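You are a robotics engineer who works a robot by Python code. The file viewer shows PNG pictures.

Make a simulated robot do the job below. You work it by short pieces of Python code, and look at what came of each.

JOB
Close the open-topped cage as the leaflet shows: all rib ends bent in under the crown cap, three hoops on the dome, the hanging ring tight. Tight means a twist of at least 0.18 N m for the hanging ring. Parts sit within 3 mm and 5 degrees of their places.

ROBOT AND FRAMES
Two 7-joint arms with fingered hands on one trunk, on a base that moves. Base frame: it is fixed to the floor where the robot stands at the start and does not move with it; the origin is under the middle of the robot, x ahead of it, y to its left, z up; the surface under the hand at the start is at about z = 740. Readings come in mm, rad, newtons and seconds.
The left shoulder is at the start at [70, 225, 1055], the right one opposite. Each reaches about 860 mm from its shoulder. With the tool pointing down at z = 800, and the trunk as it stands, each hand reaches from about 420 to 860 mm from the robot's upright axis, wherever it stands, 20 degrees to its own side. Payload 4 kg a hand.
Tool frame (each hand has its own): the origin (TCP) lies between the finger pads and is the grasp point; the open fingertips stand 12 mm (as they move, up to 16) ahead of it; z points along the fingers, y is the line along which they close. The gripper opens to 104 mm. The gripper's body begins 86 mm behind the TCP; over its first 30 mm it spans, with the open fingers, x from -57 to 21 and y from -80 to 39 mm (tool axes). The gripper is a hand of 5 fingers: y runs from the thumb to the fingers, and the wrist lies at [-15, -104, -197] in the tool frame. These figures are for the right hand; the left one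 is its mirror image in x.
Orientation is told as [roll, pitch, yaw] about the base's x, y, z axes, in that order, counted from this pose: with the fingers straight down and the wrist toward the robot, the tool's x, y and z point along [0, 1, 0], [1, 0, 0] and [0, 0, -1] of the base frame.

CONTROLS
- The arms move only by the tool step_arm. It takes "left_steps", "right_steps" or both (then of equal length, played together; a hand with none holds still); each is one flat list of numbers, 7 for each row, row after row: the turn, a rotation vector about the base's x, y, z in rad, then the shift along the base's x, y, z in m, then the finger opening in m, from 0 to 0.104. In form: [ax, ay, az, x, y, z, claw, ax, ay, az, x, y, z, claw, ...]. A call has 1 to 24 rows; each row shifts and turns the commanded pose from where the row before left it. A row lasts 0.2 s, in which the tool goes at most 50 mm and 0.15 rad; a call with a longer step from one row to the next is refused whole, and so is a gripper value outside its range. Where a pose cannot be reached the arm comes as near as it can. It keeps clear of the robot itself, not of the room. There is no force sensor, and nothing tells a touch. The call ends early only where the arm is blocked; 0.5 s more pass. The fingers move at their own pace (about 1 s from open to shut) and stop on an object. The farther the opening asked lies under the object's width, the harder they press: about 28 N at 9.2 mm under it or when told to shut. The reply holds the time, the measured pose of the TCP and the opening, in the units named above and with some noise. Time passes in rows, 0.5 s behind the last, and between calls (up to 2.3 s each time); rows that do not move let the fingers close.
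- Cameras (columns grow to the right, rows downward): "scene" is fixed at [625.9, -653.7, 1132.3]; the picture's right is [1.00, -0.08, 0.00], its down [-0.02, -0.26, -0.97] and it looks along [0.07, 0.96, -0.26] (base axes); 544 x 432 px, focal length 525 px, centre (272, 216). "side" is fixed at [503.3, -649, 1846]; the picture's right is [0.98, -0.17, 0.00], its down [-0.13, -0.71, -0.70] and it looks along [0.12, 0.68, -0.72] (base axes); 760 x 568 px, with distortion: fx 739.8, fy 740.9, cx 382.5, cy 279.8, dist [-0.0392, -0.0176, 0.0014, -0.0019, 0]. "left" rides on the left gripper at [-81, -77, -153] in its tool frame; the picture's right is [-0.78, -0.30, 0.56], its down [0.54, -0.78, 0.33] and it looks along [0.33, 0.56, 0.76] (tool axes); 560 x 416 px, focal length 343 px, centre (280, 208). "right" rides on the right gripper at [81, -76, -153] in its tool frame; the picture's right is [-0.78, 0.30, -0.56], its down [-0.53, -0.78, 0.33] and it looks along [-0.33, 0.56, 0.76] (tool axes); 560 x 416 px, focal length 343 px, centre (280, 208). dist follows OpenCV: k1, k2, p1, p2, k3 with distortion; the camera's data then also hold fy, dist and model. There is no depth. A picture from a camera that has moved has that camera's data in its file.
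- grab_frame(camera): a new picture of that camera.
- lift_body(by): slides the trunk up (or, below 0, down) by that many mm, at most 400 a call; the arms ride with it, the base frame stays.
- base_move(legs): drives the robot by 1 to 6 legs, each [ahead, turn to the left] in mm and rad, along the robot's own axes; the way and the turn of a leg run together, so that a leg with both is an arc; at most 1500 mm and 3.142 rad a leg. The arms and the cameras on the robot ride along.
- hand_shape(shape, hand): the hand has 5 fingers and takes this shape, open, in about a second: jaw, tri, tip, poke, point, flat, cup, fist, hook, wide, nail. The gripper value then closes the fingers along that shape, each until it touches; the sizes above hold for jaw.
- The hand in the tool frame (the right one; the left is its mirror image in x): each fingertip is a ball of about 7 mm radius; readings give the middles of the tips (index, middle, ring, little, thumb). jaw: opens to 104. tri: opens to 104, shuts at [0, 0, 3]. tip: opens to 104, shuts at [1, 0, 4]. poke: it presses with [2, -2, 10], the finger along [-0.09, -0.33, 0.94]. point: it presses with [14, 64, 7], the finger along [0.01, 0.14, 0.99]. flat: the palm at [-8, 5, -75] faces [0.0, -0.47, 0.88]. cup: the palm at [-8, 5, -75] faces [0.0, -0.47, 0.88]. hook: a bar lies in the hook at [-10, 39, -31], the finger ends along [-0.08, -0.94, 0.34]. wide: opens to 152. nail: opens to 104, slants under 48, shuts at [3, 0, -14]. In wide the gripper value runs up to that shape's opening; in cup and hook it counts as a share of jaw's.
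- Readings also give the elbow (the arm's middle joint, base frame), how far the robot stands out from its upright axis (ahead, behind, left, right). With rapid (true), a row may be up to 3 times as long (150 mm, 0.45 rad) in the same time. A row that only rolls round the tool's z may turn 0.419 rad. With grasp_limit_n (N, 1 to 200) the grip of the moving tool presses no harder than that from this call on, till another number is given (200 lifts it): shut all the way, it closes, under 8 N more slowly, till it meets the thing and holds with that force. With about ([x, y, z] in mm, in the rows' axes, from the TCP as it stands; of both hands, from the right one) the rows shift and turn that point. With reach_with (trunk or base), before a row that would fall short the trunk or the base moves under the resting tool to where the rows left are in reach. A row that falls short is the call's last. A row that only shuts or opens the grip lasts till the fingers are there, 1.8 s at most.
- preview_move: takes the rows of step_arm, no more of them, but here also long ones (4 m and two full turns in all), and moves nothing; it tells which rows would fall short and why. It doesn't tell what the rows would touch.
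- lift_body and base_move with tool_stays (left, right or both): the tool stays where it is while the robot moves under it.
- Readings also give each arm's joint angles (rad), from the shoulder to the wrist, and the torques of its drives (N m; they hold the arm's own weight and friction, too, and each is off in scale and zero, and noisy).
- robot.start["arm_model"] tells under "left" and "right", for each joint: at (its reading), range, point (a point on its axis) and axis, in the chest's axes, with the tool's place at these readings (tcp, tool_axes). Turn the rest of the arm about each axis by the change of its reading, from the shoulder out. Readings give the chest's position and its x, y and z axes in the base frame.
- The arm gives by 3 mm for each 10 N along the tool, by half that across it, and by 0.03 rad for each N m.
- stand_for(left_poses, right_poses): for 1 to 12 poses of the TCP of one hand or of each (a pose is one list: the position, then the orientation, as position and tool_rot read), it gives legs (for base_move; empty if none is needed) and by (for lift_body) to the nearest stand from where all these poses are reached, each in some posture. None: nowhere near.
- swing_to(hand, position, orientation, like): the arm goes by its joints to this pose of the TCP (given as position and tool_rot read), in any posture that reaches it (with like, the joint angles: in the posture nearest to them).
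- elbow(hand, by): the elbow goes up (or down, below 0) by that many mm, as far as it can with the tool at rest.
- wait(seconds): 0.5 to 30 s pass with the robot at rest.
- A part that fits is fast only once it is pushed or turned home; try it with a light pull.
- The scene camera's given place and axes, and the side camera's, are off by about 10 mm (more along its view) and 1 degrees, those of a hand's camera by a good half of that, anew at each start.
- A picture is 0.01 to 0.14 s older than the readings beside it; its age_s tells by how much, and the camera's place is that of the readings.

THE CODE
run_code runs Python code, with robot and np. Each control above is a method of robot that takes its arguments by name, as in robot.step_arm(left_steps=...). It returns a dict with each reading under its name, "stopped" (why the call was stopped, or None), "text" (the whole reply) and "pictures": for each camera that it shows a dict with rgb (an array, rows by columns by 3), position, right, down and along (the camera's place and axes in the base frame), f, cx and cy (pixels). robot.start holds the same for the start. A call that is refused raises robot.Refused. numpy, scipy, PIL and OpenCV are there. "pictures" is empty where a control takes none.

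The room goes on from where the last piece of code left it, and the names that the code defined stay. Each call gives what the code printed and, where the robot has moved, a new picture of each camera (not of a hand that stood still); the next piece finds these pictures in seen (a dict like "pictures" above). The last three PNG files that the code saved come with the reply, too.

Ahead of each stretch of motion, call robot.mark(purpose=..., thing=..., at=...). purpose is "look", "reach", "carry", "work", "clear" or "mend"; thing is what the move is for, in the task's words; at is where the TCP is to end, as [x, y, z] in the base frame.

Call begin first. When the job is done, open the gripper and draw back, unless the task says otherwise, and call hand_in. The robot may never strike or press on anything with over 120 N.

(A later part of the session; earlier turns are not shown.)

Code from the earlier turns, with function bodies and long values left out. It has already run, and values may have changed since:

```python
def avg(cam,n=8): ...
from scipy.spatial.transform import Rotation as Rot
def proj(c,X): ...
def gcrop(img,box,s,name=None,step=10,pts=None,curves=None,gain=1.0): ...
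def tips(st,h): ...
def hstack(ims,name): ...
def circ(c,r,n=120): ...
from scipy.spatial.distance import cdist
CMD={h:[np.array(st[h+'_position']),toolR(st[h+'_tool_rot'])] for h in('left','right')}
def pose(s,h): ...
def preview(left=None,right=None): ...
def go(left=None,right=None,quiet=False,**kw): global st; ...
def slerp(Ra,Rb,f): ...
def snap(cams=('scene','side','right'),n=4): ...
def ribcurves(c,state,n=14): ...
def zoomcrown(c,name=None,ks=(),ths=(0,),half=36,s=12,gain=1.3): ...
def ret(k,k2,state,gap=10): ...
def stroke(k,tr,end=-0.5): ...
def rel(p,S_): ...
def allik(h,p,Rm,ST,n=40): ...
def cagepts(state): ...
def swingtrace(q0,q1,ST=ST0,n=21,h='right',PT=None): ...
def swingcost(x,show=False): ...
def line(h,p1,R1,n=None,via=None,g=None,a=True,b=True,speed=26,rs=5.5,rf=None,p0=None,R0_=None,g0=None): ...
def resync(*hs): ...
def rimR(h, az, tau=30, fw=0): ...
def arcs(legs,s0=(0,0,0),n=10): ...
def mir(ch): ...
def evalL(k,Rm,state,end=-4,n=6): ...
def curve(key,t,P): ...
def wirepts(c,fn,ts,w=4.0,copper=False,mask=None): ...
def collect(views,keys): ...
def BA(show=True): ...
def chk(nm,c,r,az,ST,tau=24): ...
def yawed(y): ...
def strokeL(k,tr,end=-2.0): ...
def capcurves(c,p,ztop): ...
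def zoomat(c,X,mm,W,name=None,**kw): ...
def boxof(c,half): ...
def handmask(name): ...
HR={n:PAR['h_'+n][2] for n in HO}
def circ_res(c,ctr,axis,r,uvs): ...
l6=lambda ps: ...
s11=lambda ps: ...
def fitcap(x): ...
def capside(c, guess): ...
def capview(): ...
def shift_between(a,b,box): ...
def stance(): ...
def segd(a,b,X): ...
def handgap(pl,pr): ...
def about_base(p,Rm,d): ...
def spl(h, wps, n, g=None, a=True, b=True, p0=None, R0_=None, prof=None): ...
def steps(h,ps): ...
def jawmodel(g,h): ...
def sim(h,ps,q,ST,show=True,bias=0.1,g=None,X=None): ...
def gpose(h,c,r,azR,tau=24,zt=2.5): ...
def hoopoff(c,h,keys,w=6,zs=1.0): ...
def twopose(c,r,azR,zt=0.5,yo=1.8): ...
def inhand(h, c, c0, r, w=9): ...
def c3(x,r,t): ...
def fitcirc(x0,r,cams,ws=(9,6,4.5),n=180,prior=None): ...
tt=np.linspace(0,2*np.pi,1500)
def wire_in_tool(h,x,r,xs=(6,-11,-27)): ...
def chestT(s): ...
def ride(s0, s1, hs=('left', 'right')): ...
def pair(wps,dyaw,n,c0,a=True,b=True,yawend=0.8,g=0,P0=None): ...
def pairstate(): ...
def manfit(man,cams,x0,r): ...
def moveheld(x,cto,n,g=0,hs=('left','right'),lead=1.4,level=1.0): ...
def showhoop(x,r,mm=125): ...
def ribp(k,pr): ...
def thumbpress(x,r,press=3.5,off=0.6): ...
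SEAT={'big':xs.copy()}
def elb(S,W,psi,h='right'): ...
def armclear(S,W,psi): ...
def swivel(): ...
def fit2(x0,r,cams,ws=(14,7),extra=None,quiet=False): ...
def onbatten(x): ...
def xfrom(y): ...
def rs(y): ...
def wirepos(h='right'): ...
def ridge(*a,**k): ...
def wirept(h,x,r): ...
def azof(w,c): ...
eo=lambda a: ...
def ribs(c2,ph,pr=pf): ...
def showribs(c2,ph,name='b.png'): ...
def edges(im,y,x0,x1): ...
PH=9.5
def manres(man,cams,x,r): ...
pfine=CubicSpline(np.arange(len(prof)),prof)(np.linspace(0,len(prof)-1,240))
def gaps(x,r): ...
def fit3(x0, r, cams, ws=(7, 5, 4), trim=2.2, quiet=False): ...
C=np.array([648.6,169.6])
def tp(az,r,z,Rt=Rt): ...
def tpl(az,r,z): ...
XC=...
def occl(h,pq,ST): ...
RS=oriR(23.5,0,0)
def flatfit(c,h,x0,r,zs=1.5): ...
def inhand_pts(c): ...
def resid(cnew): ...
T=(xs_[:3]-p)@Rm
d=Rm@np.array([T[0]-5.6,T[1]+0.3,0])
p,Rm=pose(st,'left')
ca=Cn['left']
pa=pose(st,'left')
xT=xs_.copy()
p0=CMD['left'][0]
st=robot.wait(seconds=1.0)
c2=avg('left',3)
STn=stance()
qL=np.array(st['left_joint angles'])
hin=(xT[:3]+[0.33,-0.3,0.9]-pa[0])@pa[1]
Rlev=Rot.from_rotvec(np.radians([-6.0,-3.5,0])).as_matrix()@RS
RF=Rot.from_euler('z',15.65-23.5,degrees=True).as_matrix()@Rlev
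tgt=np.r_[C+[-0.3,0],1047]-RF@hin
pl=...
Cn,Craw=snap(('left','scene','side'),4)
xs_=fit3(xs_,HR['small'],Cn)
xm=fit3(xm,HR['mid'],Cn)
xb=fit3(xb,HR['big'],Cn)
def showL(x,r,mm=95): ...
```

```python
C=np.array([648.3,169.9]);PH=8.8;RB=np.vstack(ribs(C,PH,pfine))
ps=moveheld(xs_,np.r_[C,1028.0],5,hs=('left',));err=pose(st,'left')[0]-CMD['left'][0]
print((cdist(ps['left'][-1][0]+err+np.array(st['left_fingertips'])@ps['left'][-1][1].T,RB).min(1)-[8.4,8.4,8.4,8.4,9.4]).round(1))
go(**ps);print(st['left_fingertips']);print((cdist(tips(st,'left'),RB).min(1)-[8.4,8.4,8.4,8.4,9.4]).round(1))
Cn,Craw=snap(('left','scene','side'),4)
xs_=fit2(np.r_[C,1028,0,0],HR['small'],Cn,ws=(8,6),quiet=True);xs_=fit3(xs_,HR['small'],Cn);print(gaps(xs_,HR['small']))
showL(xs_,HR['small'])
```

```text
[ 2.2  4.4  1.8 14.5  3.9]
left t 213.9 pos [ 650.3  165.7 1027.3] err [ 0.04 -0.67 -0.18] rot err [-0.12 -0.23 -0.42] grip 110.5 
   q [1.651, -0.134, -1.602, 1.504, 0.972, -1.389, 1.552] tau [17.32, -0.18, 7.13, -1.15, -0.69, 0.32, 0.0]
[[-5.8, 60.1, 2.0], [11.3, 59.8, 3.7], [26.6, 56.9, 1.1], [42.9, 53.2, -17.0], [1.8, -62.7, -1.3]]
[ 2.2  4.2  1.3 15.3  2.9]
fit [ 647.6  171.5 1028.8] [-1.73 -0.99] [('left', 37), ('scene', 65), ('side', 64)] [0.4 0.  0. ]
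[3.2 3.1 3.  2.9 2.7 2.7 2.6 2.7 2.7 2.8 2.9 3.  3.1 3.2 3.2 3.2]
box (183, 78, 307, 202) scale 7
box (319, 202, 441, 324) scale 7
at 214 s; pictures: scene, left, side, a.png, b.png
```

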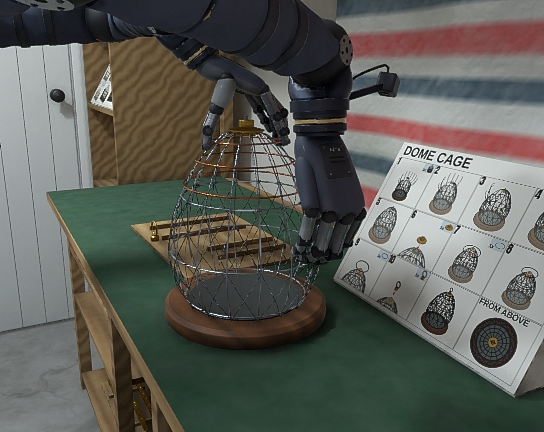

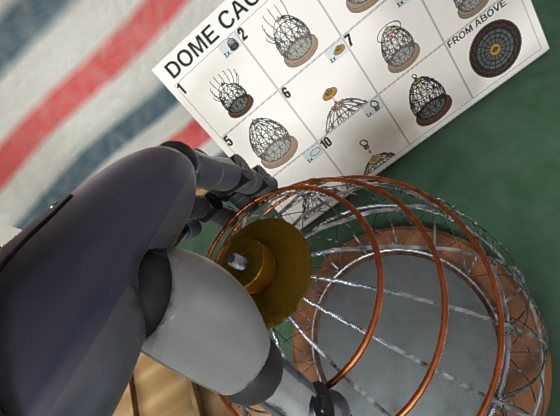

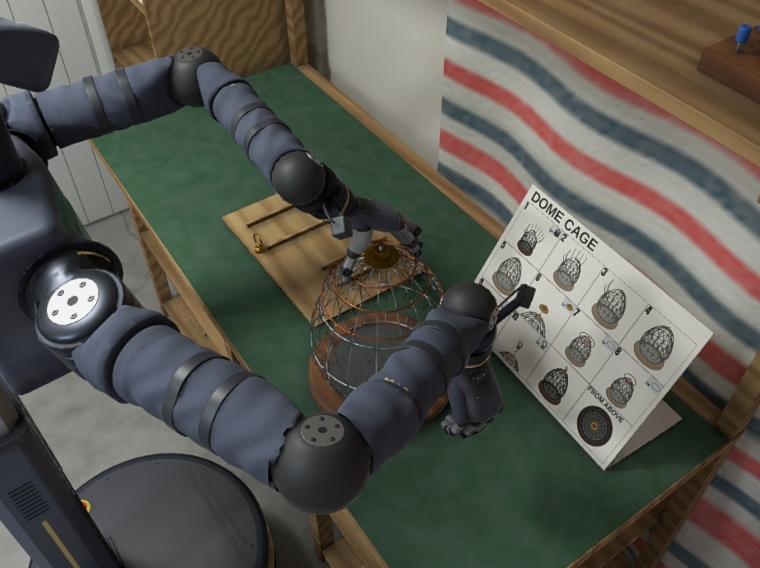

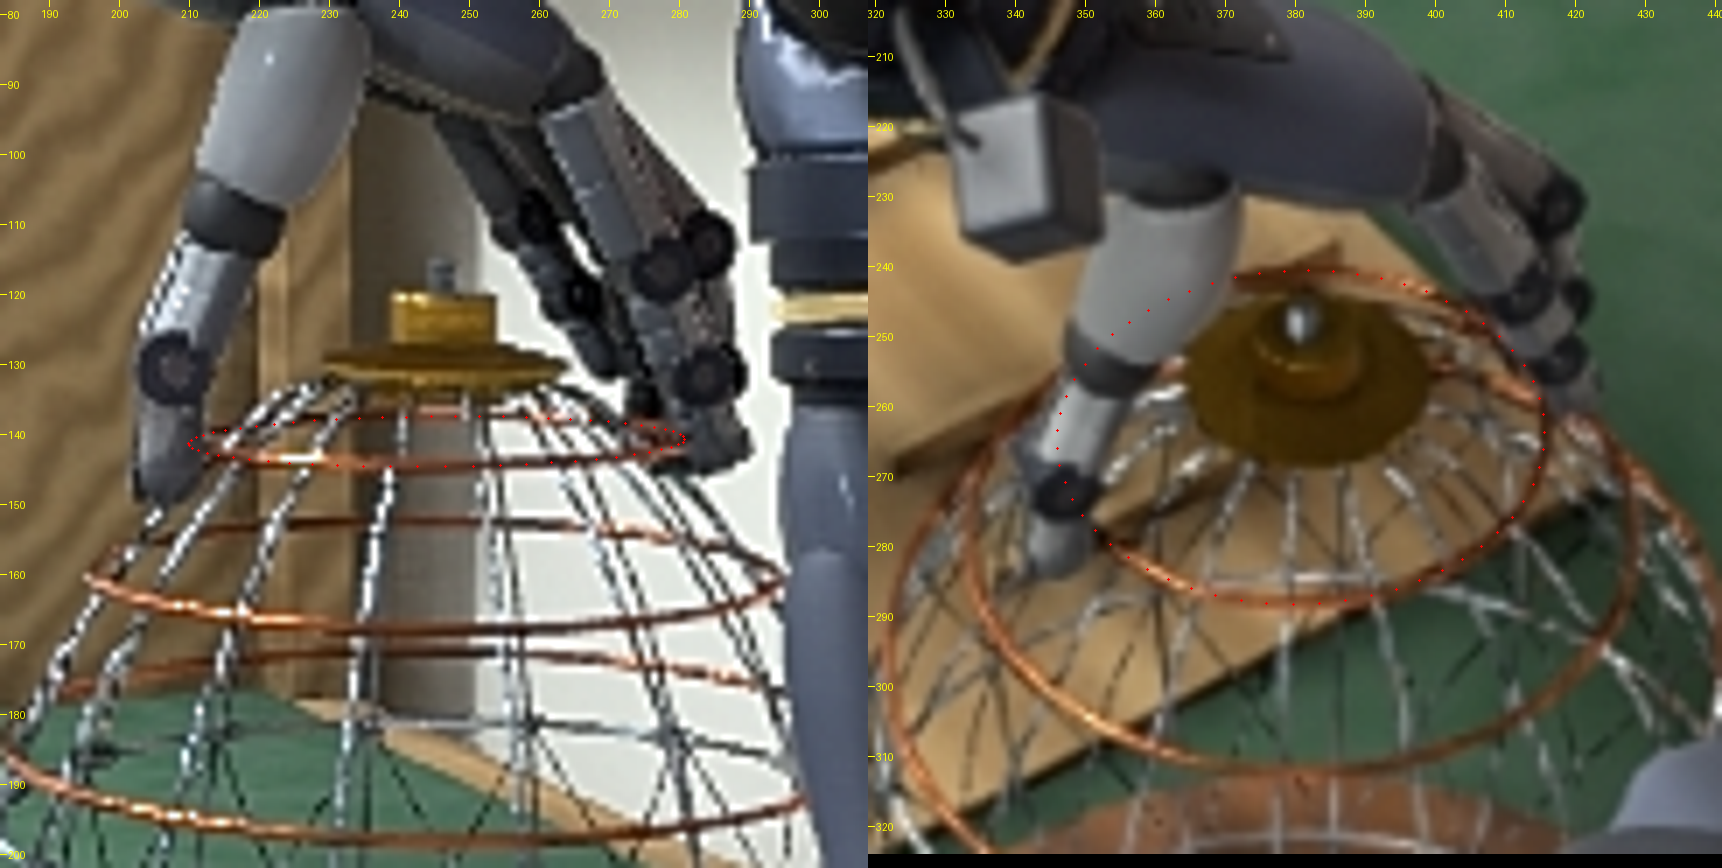

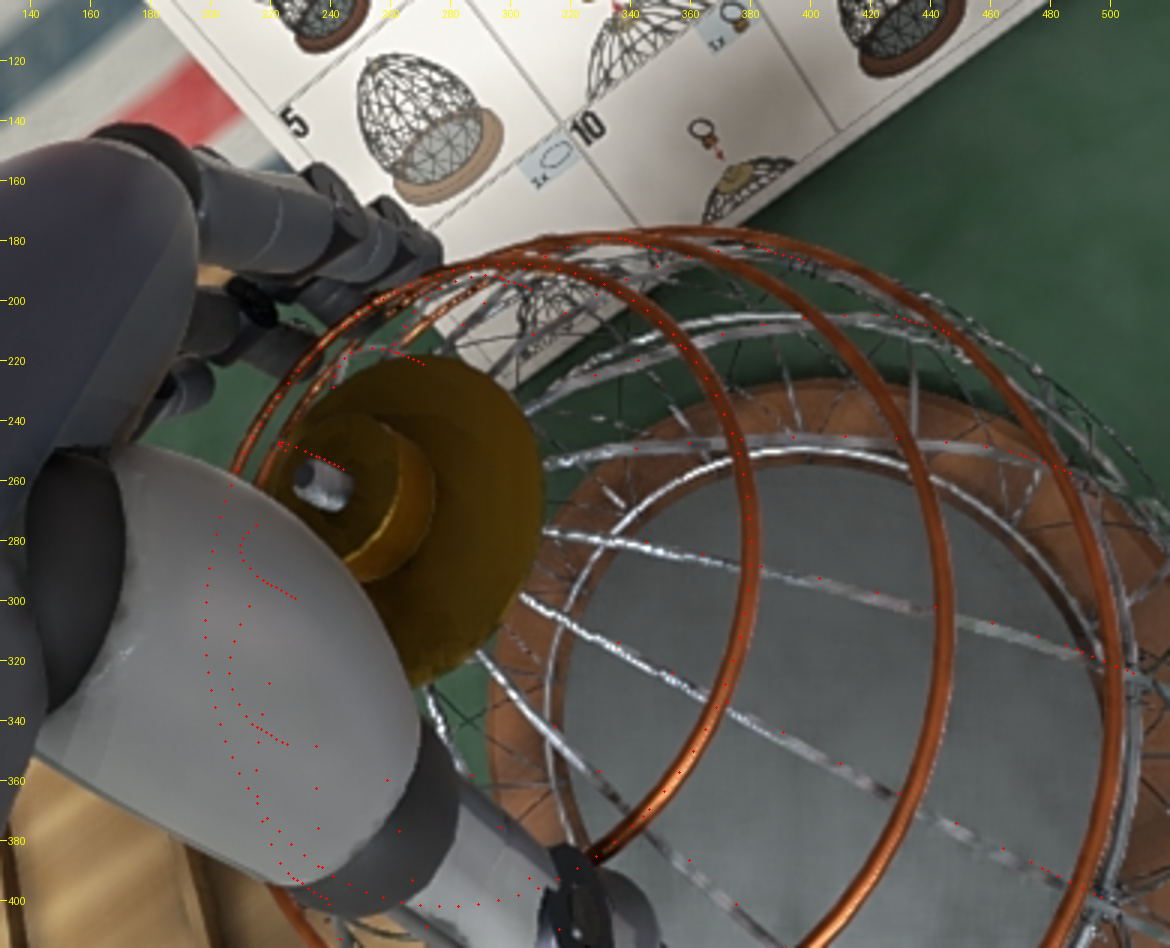

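```python
import inspect
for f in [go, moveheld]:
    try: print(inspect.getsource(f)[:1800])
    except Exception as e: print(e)
Cn,Craw=snap(('scene','side','left'),4)
xs_=fit3(xs_,HR['small'],Cn)
print(gaps(xs_,HR['small']))
print(tips(st,'left').round(1), st['left_opening'] if 'left_opening' in st else [k for k in st])
showL(xs_,HR['small'])
```

```text
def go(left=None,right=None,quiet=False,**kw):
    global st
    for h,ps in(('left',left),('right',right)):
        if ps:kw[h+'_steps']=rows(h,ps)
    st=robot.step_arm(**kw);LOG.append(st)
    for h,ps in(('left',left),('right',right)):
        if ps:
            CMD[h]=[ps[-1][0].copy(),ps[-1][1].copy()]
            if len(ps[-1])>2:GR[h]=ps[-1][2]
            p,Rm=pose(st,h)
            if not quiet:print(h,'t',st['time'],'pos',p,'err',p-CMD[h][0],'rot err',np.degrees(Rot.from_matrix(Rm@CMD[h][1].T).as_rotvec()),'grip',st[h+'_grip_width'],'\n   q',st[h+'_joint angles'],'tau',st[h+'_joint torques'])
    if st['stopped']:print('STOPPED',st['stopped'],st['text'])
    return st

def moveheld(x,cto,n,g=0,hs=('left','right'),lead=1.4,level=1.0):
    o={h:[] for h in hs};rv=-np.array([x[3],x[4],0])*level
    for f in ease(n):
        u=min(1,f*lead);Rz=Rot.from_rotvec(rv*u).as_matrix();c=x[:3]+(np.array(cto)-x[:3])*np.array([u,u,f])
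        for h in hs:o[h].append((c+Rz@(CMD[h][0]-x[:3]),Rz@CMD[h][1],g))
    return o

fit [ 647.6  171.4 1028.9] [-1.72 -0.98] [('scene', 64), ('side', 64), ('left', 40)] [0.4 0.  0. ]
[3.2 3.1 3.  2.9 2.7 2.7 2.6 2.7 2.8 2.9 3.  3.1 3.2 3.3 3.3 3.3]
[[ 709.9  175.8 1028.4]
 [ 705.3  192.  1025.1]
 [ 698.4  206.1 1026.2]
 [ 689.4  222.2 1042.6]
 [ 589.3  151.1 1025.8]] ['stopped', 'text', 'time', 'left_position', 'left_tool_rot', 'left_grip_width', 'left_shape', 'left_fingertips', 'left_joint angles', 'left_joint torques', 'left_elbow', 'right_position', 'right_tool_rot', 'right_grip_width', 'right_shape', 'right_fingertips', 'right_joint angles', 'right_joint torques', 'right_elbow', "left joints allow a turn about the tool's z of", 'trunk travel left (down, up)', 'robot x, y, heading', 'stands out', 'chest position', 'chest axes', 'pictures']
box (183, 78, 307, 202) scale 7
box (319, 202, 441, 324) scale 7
at 214 s; pictures: a.png, b.png
```

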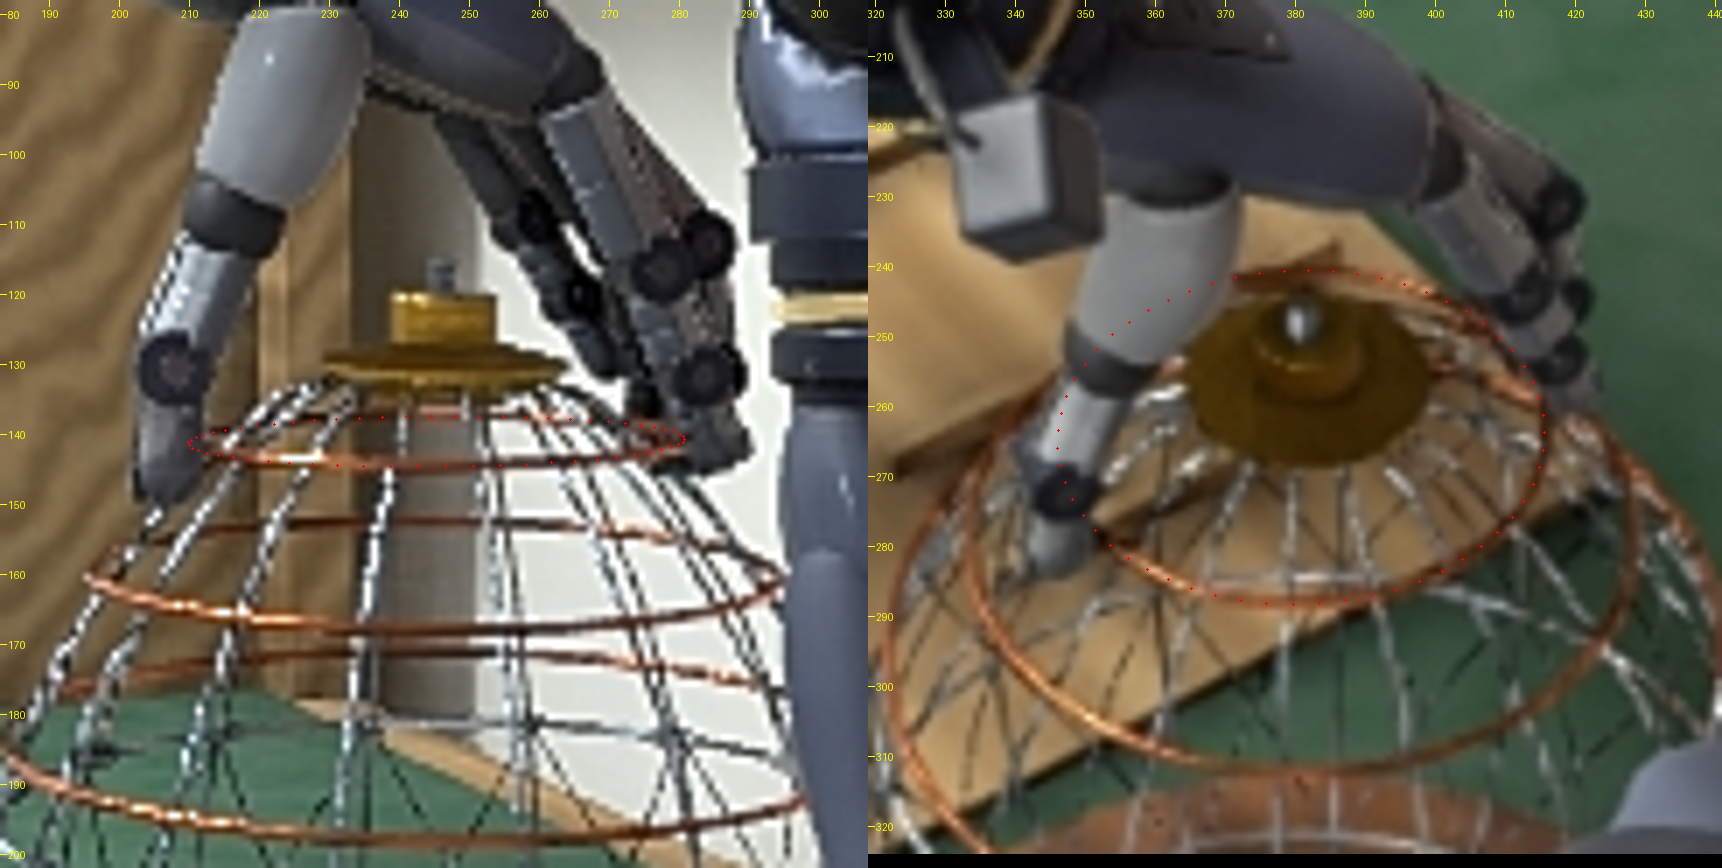

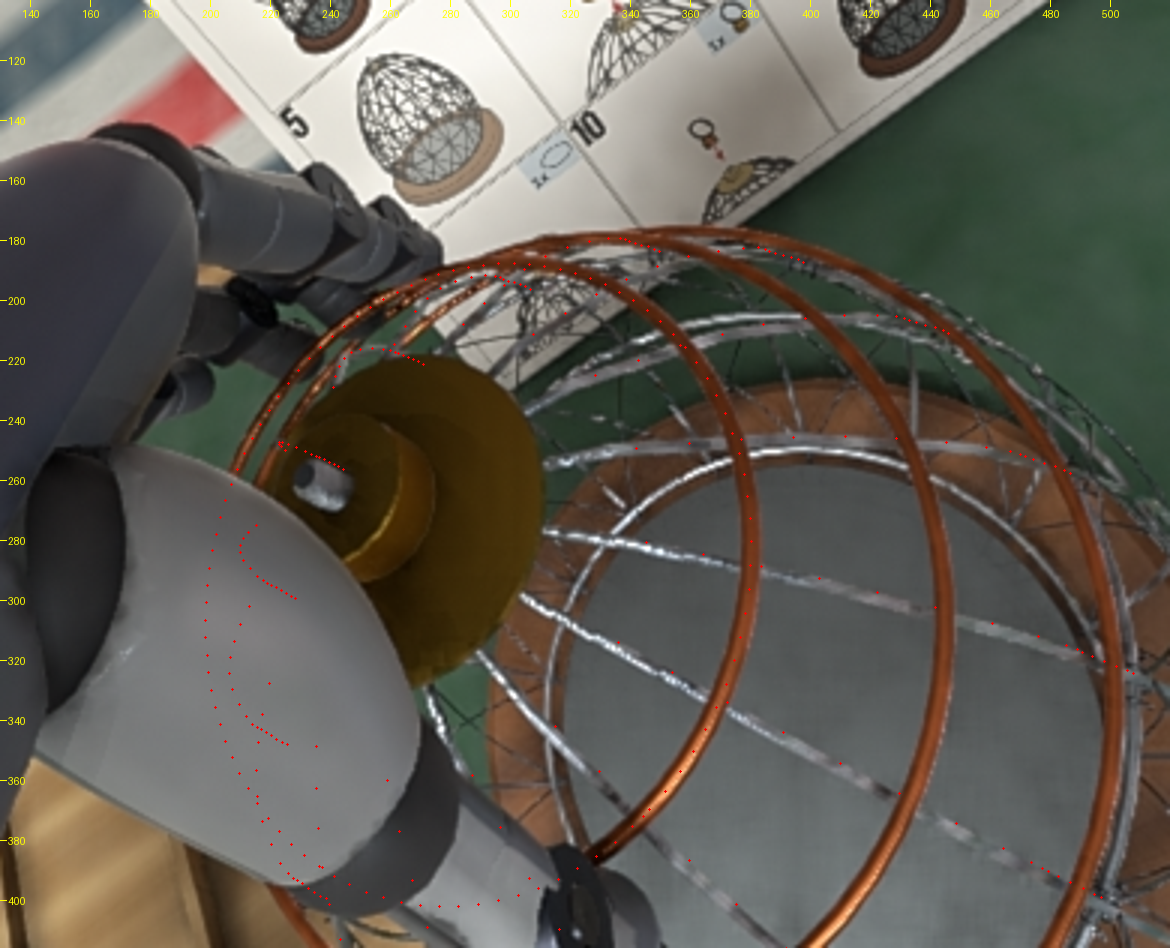

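```python
RBs=np.concatenate(ribs(C,PH,pfine))
T=tips(st,'left');rad=np.array([7,7,7,7,8])
print('now',(cdist(T,RBs).min(1)-rad-1.2).round(1),[round(np.degrees(np.arctan2(*(t[:2]-C[:2])[::-1]))) for t in T])
for lev in(0,0.5,1):
  for dz in(-2,-3,-4):
    rv=-np.array([xs_[3],xs_[4],0])*lev;Rz=Rot.from_rotvec(rv).as_matrix()
    # keep centred on the tilt
    xt=np.r_[xs_[:3],xs_[3:]*(1-lev)];best=None
    for dx in np.arange(-2,2.1,.25):
        for dy in np.arange(-3,3.1,.25):
            g=gaps(xt+[dx,dy,dz,0,0],HR['small']) if False else None
    cto=xs_[:3]+np.array([0.6*lev,-1.4*lev,dz])
    T2=cto+(T-xs_[:3])@Rz.T
    g=gaps(np.r_[cto,xs_[3:]*(1-lev)],HR['small'])
    print(lev,dz,(cdist(T2,RBs).min(1)-rad-1.2).round(1),g.min(),g.max())
print(st['left_grip_width'])
```

```text
now [ 2.4  4.4  1.5 15.5  3.1] [5, 21, 36, 52, -162]
0 -2 [ 1.1  3.7  0.3 14.1  2.3] 1.2 1.8
0 -3 [ 0.4  3.4 -0.2 13.3  1.9] 0.5 1.0
0 -4 [-0.2  3.1 -0.8 12.6  1.6] -0.2 0.3
0.5 -2 [ 1.2  4.2 -0.1 14.1  2.9] 1.4 1.6
0.5 -3 [ 0.6  4.  -0.7 13.4  2.5] 0.7 0.9
0.5 -4 [-0.   3.7 -1.2 12.7  2.2] -0.1 0.1
1 -2 [ 1.4  4.5 -0.5 14.2  3.5] 1.4 1.6
1 -3 [ 0.8  4.3 -1.1 13.5  3.2] 0.7 0.8
1 -4 [ 0.2  4.  -1.7 12.8  2.8] -0.1 0.1
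110.5
at 214 s; pictures: none, as the robot has not moved
```

```python
robot.mark(purpose='carry',thing='small hoop',at=[650.6,165.5,1025])
mv=moveheld(xs_,xs_[:3]+np.array([0.4,-0.9,-2.4]),3,hs=('left',),level=0.6)
go(left=mv['left'])
robot.mark(purpose='clear',thing='small hoop',at=[650.6,165.5,1043])
p,Rm=CMD['left']
go(left=[(p,Rm,122)]+line('left',p+[0,0,16],Rm,n=3,g=122))
Cn,Craw=snap(('scene','side','left'),4)
xs2=fit3(np.r_[648.2,170,1024.7,0,0],HR['small'],Cn)
print(gaps(xs2,HR['small']));print(tips(st,'left').round(1))
showL(xs2,HR['small'])
```

```text
left t 214.9 pos [ 650.1  164.9 1025.3] err [-0.54 -0.6   0.34] rot err [-0.12 -0.47 -0.26] grip 110.5 
   q [1.655, -0.147, -1.609, 1.491, 0.976, -1.398, 1.541] tau [16.93, 0.66, 7.07, -0.55, -0.67, 0.21, 0.04]
left t 216.8 pos [ 650.7  164.7 1040.7] err [ 0.06 -0.8  -0.26] rot err [-0.15 -0.36 -0.26] grip 120.7 
   q [1.674, -0.147, -1.581, 1.487, 0.997, -1.417, 1.522] tau [17.44, 0.7, 7.34, -1.04, -0.62, 0.07, 0.04]
fit [ 647.4  171.3 1024.9] [-0.56 -0.12] [('scene', 93), ('side', 76), ('left', 51)] [ 1.2 -0.1  0. ]
[-0.4 -0.2  0.1  0.4  0.7  0.8  0.8  0.7  0.5  0.2 -0.1 -0.4 -0.6 -0.7 -0.7 -0.6]
[[ 717.3  177.1 1046.4]
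 [ 713.1  192.6 1043.5]
 [ 708.3  208.3 1046.5]
 [ 698.6  223.9 1062.9]
 [ 585.   147.  1041.4]]
box (183, 81, 307, 205) scale 7
box (319, 204, 441, 326) scale 7
at 217 s; pictures: scene, left, side, a.png, b.png
```

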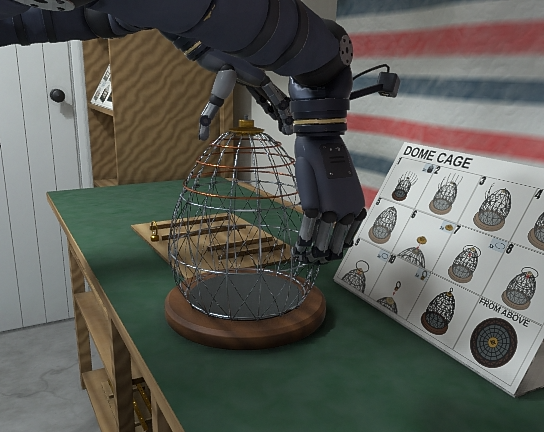

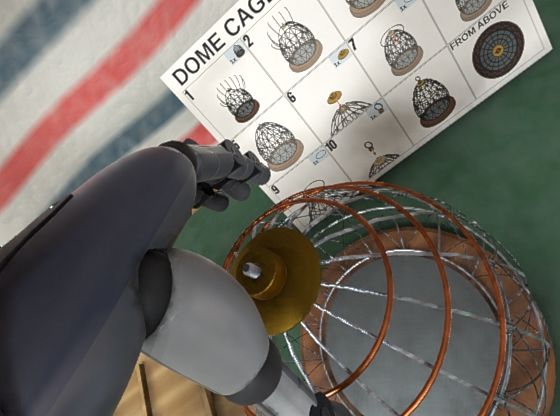

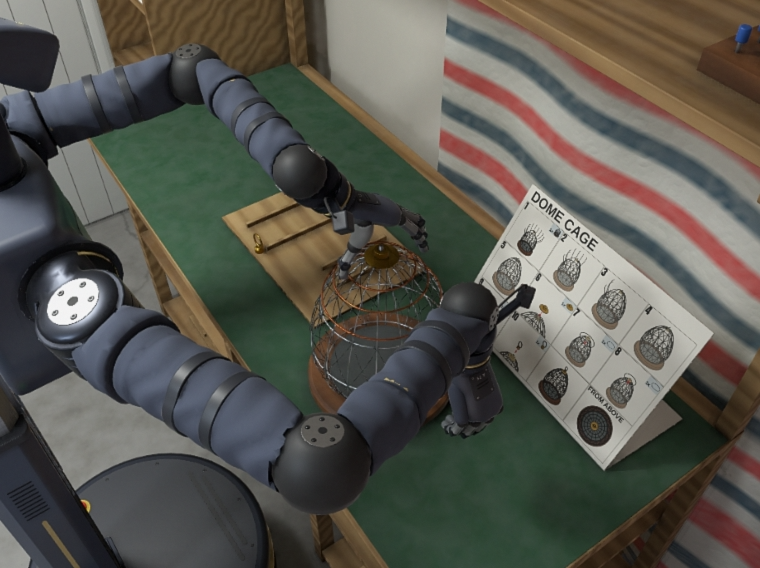

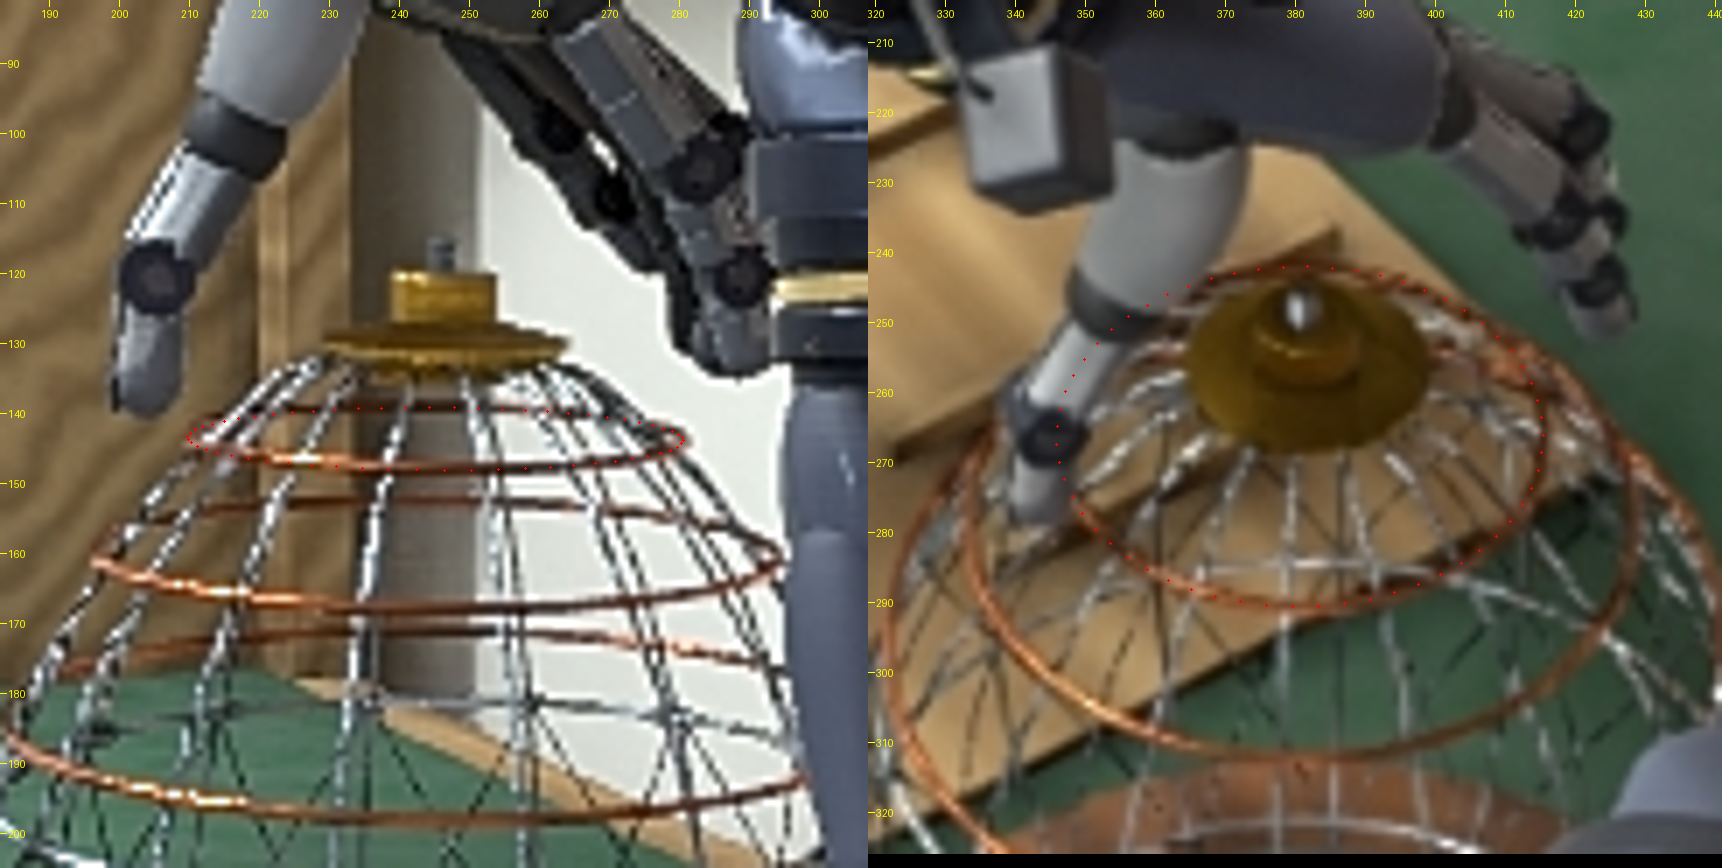

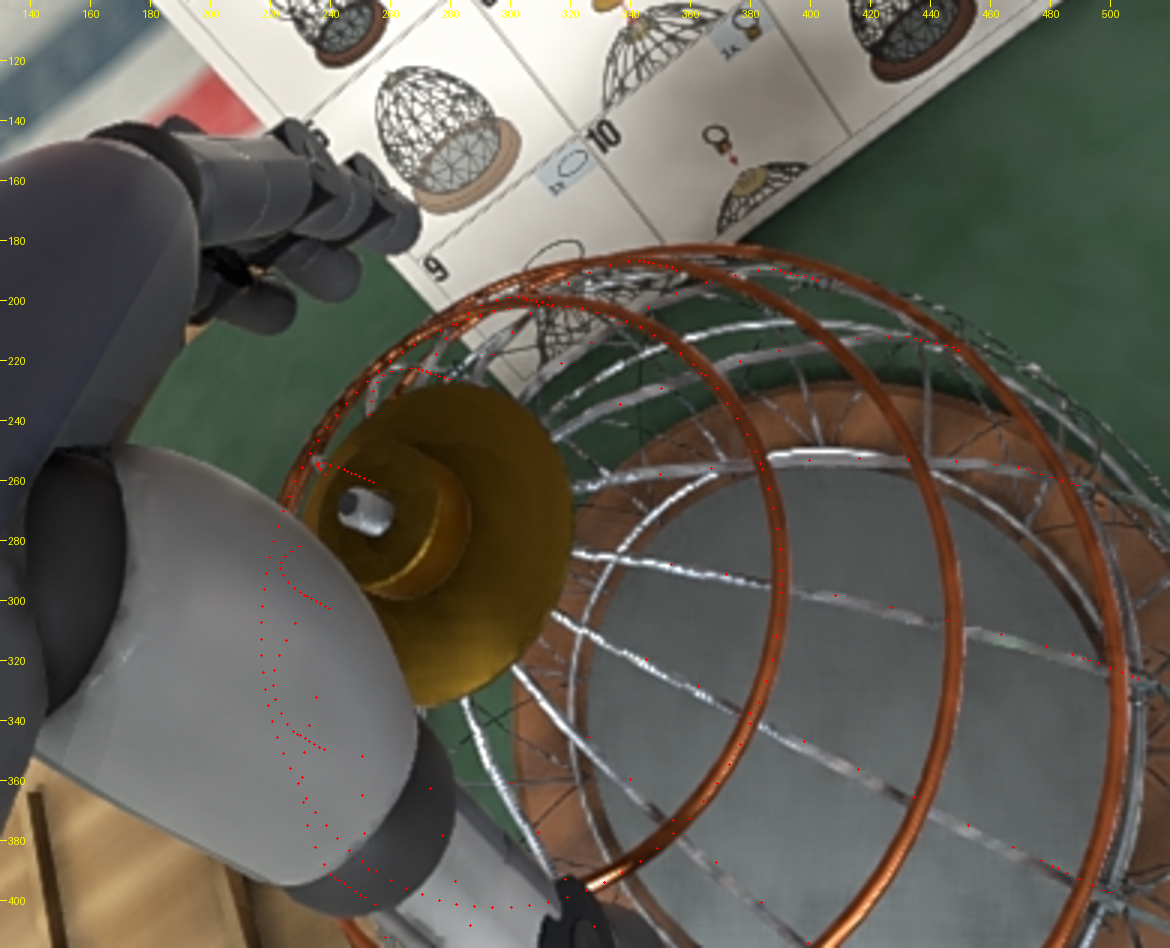

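```python
SEAT['small']=xs2.copy();xs_=xs2.copy()
robot.mark(purpose='work',thing='small hoop',at=[650.6,165.5,1031])
p,Rm=CMD['left']
go(left=[(p+[0,0,-1],Rm,99),(p+[0,0,-2],Rm,99)])
T=tips(st,'left');W=c3(xs_,HR['small'],tt)
print(T.round(1),np.linalg.norm(T[:,:2]-xs_[:2],axis=1).round(1))
for dz in(0,-3,-4,-5,-6,-7):
    T2=T+[0,0,dz];print(dz,(cdist(T2,W).min(1)-rad-1.5).round(1),(cdist(T2,RBs).min(1)-rad-1.2).round(1))
```

```text
left t 218.5 pos [ 650.5  164.8 1038.9] err [-0.14 -0.7  -0.06] rot err [-0.15 -0.36 -0.26] grip 98.6 
   q [1.67, -0.148, -1.583, 1.485, 0.995, -1.415, 1.524] tau [16.49, 0.05, 7.02, -1.16, -0.68, 0.27, 0.05]
[[ 706.5  173.9 1037.6]
 [ 702.2  189.9 1036.3]
 [ 697.8  205.5 1040.4]
 [ 690.   221.4 1055.1]
 [ 595.8  149.5 1034.2]] [59.2 57.9 61.  65.9 55.9]
0 [ 4.9  3.4  8.3 24.  -0.2] [ 7.   8.2 10.6 24.9  4.8]
-3 [ 2.1  0.5  5.6 21.2 -3.2] [ 4.9  6.6  8.4 22.6  3.3]
-4 [ 1.2 -0.4  4.7 20.3 -4.2] [ 4.2  6.1  7.7 21.8  2.9]
-5 [ 0.3 -1.3  3.8 19.4 -5.2] [ 3.5  5.6  7.  21.1  2.5]
-6 [-0.6 -2.2  3.  18.4 -6.1] [ 2.9  5.2  6.3 20.3  2.1]
-7 [-1.4 -3.1  2.1 17.5 -7. ] [ 2.2  4.8  5.6 19.6  1.7]
at 219 s; pictures: scene, left, side
```

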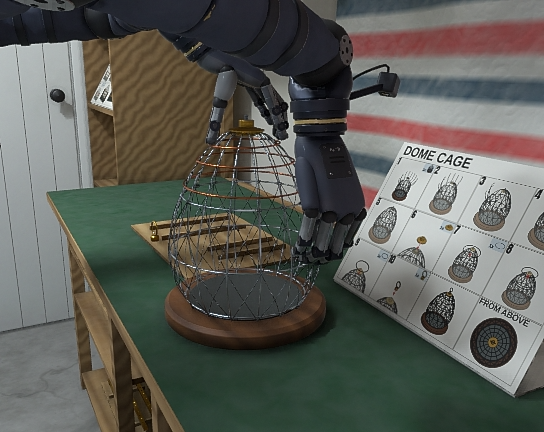

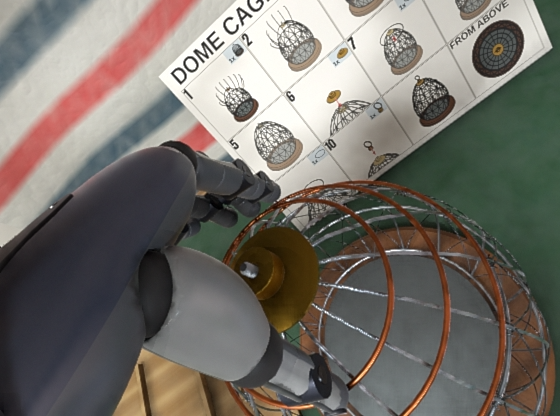

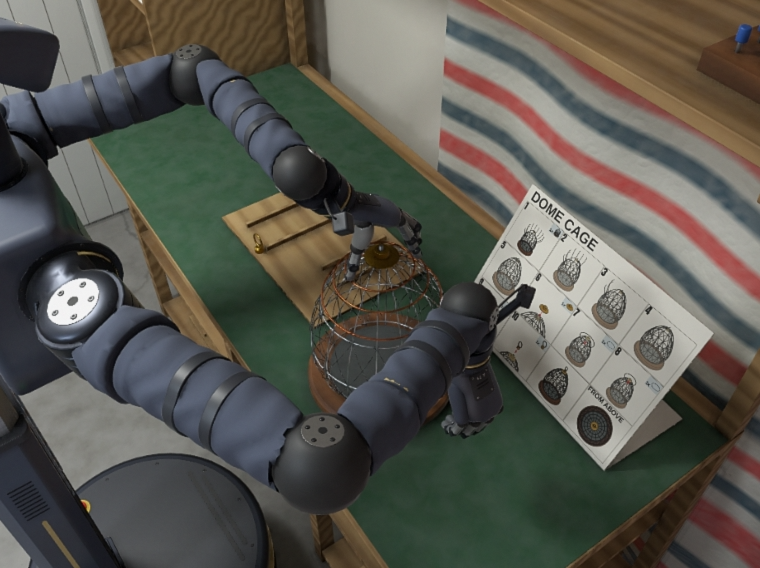

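```python
p,Rm=CMD['left']
R2=Rot.from_rotvec(np.array([-0.27,0.96,0])*np.radians(1.8)).as_matrix()@Rm
p2=p+np.array([-0.8,-0.2,-1.8-2.4])
go(left=[(p+[-.6,-.15,-1.8],R2,99),(p2,R2,99),(p2,R2,99)])
T=tips(st,'left');print(T.round(1),(cdist(T,W).min(1)-rad-1.5).round(1))
Cn,Craw=snap(('scene','side','left'),4)
xs2=fit3(xs_,HR['small'],Cn)
showL(xs2,HR['small'])
```

```text
left t 219.6 pos [ 650.5  164.5 1034.8] err [ 0.66 -0.8   0.04] rot err [ 0.03 -0.57 -0.2 ] grip 98.8 
   q [1.663, -0.15, -1.578, 1.466, 1.016, -1.415, 1.503] tau [15.83, -0.45, 6.39, -1.06, -0.2, 0.08, -0.03]
[[ 706.4  173.6 1032. ]
 [ 702.   189.6 1030.7]
 [ 697.8  205.2 1034.8]
 [ 690.4  221.2 1049.7]
 [ 594.2  149.  1031.7]] [-0.3 -2.   3.2 19.  -2.3]
fit [ 645.4  170.5 1024.8] [ 0.02 -2.07] [('scene', 71), ('side', 68), ('left', 47)] [ 0.9 -0.6 -0.1]
box (182, 81, 306, 205) scale 7
box (318, 205, 440, 327) scale 7
at 220 s; pictures: scene, side, a.png, b.png
```

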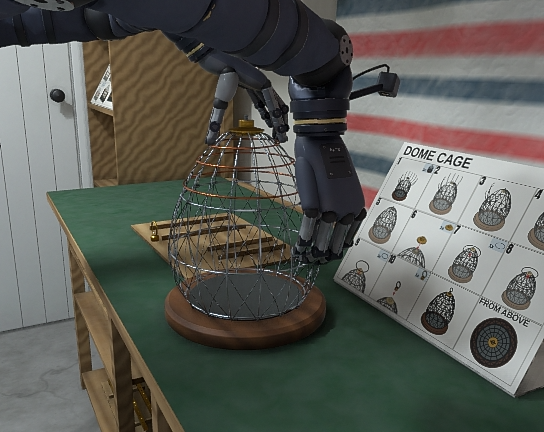

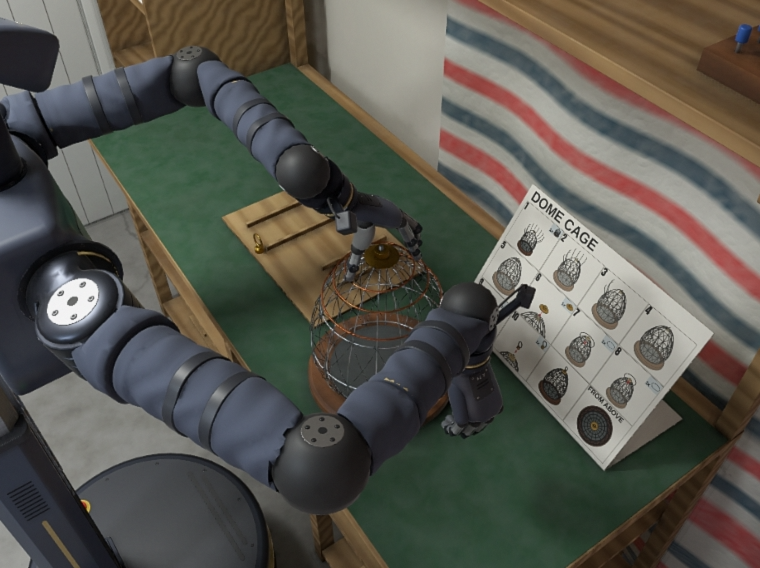

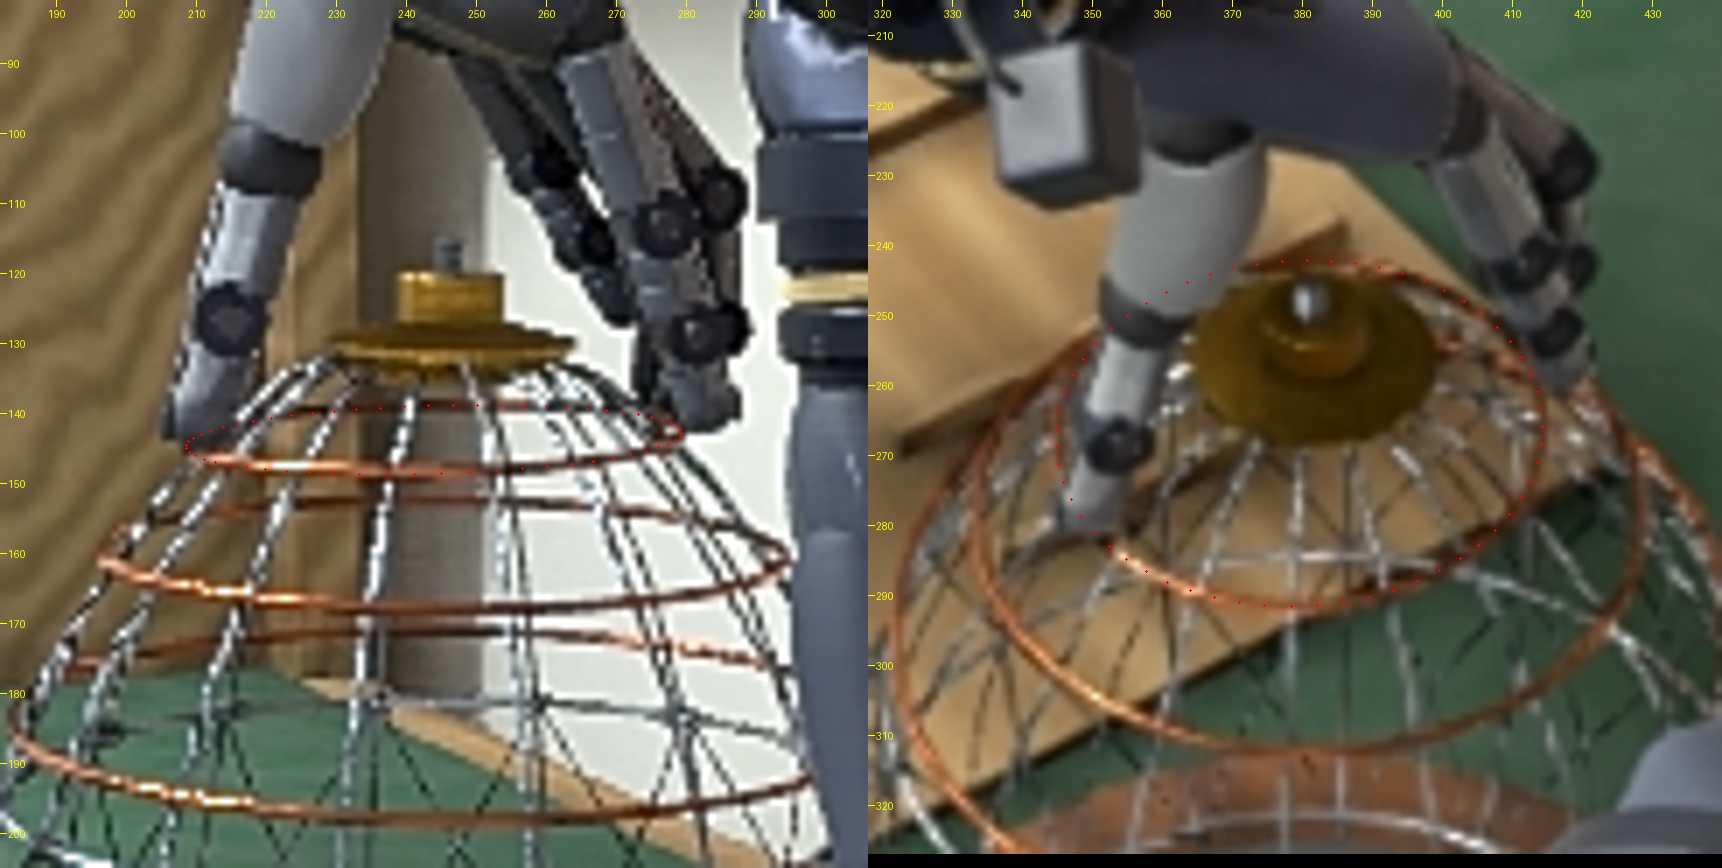

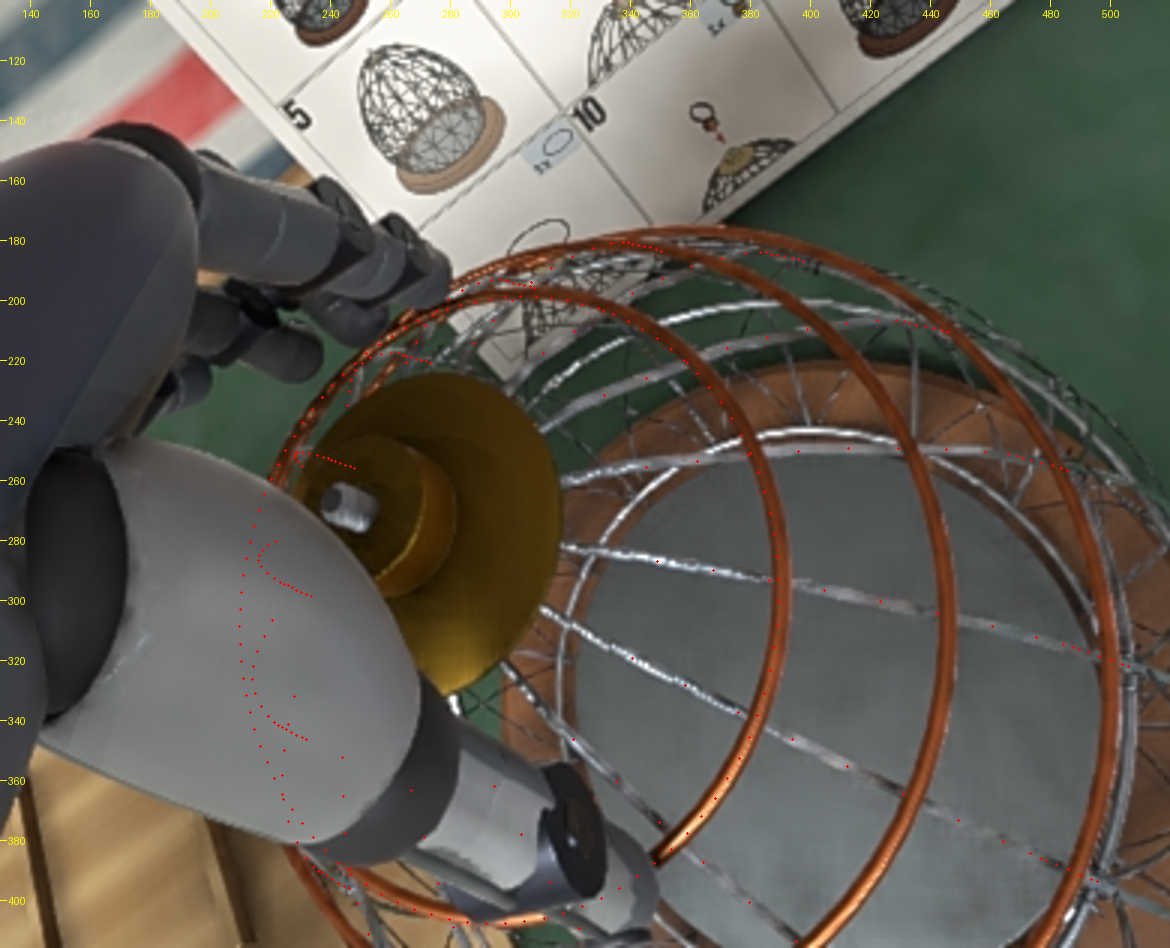

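```python
xh=xs2+np.r_[0.9,-0.6,-0.1,0,0]
W=c3(xh,HR['small'],tt);print((cdist(T,W).min(1)-rad-1.5).round(1),(cdist(T,RBs).min(1)-rad-1.2).round(1))
pa,Ra=pose(st,'left');off=CMD['left'][0]-pa;dR=CMD['left'][1]@Ra.T
Tt=np.array(st['left_fingertips'])
e20=eo(20.)
print(e20)
R3=Rot.from_rotvec(np.array([-0.27,0.96,0])*np.radians(3)).as_matrix()@Ra
wp=W[np.argmin(np.abs((np.degrees(np.arctan2(W[:,1]-C[1],W[:,0]-C[0]))-20)))];print('wire',wp)
for ins in(0,1,2):
  for s in(-2,0,1,2,3):
    ball=wp+np.array([0,0,np.sqrt(8.5**2-ins**2)])-ins*e20+s*(e20*0.77-np.array([0,0,.64]))
    pt=ball-R3@Tt[1];T2=pt+Tt@R3.T
    print(ins,s,pt.round(1),(cdist(T2,W).min(1)-rad-1.5).round(1),(cdist(T2,RBs).min(1)-rad-1.2).round(1))
```

```text
[-1.  -2.6  2.8 18.4 -0.6] [ 3.1  5.4  6.4 20.8  4.6]
[0.94 0.34 0.  ]
wire [ 698.09  187.91 1026.63]
0 -2 [ 645.4  162.4 1043.4] [ 2.4  1.4  5.8 22.2 12.1] [ 4.3  4.8  7.3 22.3 15.1]
0 0 [ 646.8  162.9 1042.1] [ 1.3  0.   4.8 21.3 10.4] [ 4.2  5.   7.2 22.2 13.2]
0 1 [ 647.5  163.2 1041.5] [ 0.8 -0.6  4.4 21.   9.6] [ 4.1  5.1  7.1 22.2 12.3]
0 2 [ 648.3  163.4 1040.9] [ 0.4 -1.1  4.1 20.6  8.8] [ 4.   5.3  7.1 22.1 11.4]
0 3 [ 649.   163.7 1040.2] [ 0.1 -1.5  3.9 20.3  8. ] [ 4.   5.4  7.1 22.1 10.5]
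1 -2 [ 644.4  162.  1043.4] [ 2.4  1.5  5.6 21.9 12.4] [ 3.8  4.2  6.7 21.7 15.7]
1 0 [ 645.9  162.6 1042.1] [ 1.1  0.   4.5 21.  10.6] [ 3.7  4.4  6.6 21.6 13.9]
1 1 [ 646.6  162.8 1041.4] [ 0.5 -0.7  4.1 20.6  9.8] [ 3.6  4.6  6.6 21.5 12.9]
1 2 [ 647.3  163.1 1040.8] [ 0.  -1.3  3.7 20.2  9. ] [ 3.5  4.7  6.5 21.5 12. ]
1 3 [ 648.1  163.3 1040.2] [-0.4 -1.8  3.4 19.9  8.2] [ 3.5  4.8  6.5 21.5 11.1]
2 -2 [ 643.5  161.7 1043.2] [ 2.4  1.7  5.4 21.5 12.6] [ 3.3  3.6  6.1 21.1 16.3]
2 0 [ 644.9  162.2 1041.9] [ 0.9 -0.   4.2 20.6 10.8] [ 3.1  3.8  6.  20.9 14.4]
2 1 [ 645.7  162.5 1041.3] [ 0.3 -0.8  3.7 20.2  9.9] [ 3.1  3.9  5.9 20.8 13.5]
2 2 [ 646.4  162.7 1040.6] [-0.3 -1.5  3.2 19.8  9.1] [ 3.   4.1  5.9 20.8 12.6]
2 3 [ 647.1  163.  1040. ] [-0.8 -2.2  2.8 19.4  8.3] [ 2.9  4.2  5.8 20.7 11.6]
at 220 s; pictures: none, as the robot has not moved
```

```python
def fp(ins,s,up=0):
    ball=wp+np.array([0,0,np.sqrt(8.5**2-ins**2)+up])-ins*e20+s*(e20*0.77-np.array([0,0,.64]))
    return (ball-R3@Tt[1]+off,dR@R3,99)
robot.mark(purpose='mend',thing='small hoop',at=fp(2,2)[0].round(1).tolist())
p,Rm=CMD['left']
go(left=[(p+[0,0,5],slerp(Rm,dR@R3,.3),99),fp(1,0,3),fp(2,0,1),fp(2,1),fp(2,2.2)])
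T=tips(st,'left');print(T.round(1))
Cn,Craw=snap(('scene','side','left'),4)
xs2=fit3(xs2,HR['small'],Cn)
showL(xs2,HR['small'])
```

```text
left t 220.9 pos [ 646.6  162.7 1041.1] err [ 0.72 -0.89  0.65] rot err [ 0.11 -0.62 -0.43] grip 94.7 
   q [1.665, -0.157, -1.55, 1.438, 1.07, -1.438, 1.463] tau [16.04, 0.02, 6.76, -0.66, -0.14, 0.22, 0.01]
[[ 701.9  171.7 1035.8]
 [ 698.   187.5 1034.2]
 [ 694.   203.2 1038.3]
 [ 687.4  219.5 1053.3]
 [ 591.5  147.8 1041. ]]
fit [ 640.3  168.5 1024.8] [ 1.89 -6.9 ] [('scene', 67), ('side', 69), ('left', 62)] [ 0.4  1.2 -0. ]
box (178, 81, 302, 205) scale 7
box (315, 206, 437, 328) scale 7
at 221 s; pictures: scene, left, side, a.png, b.png
```

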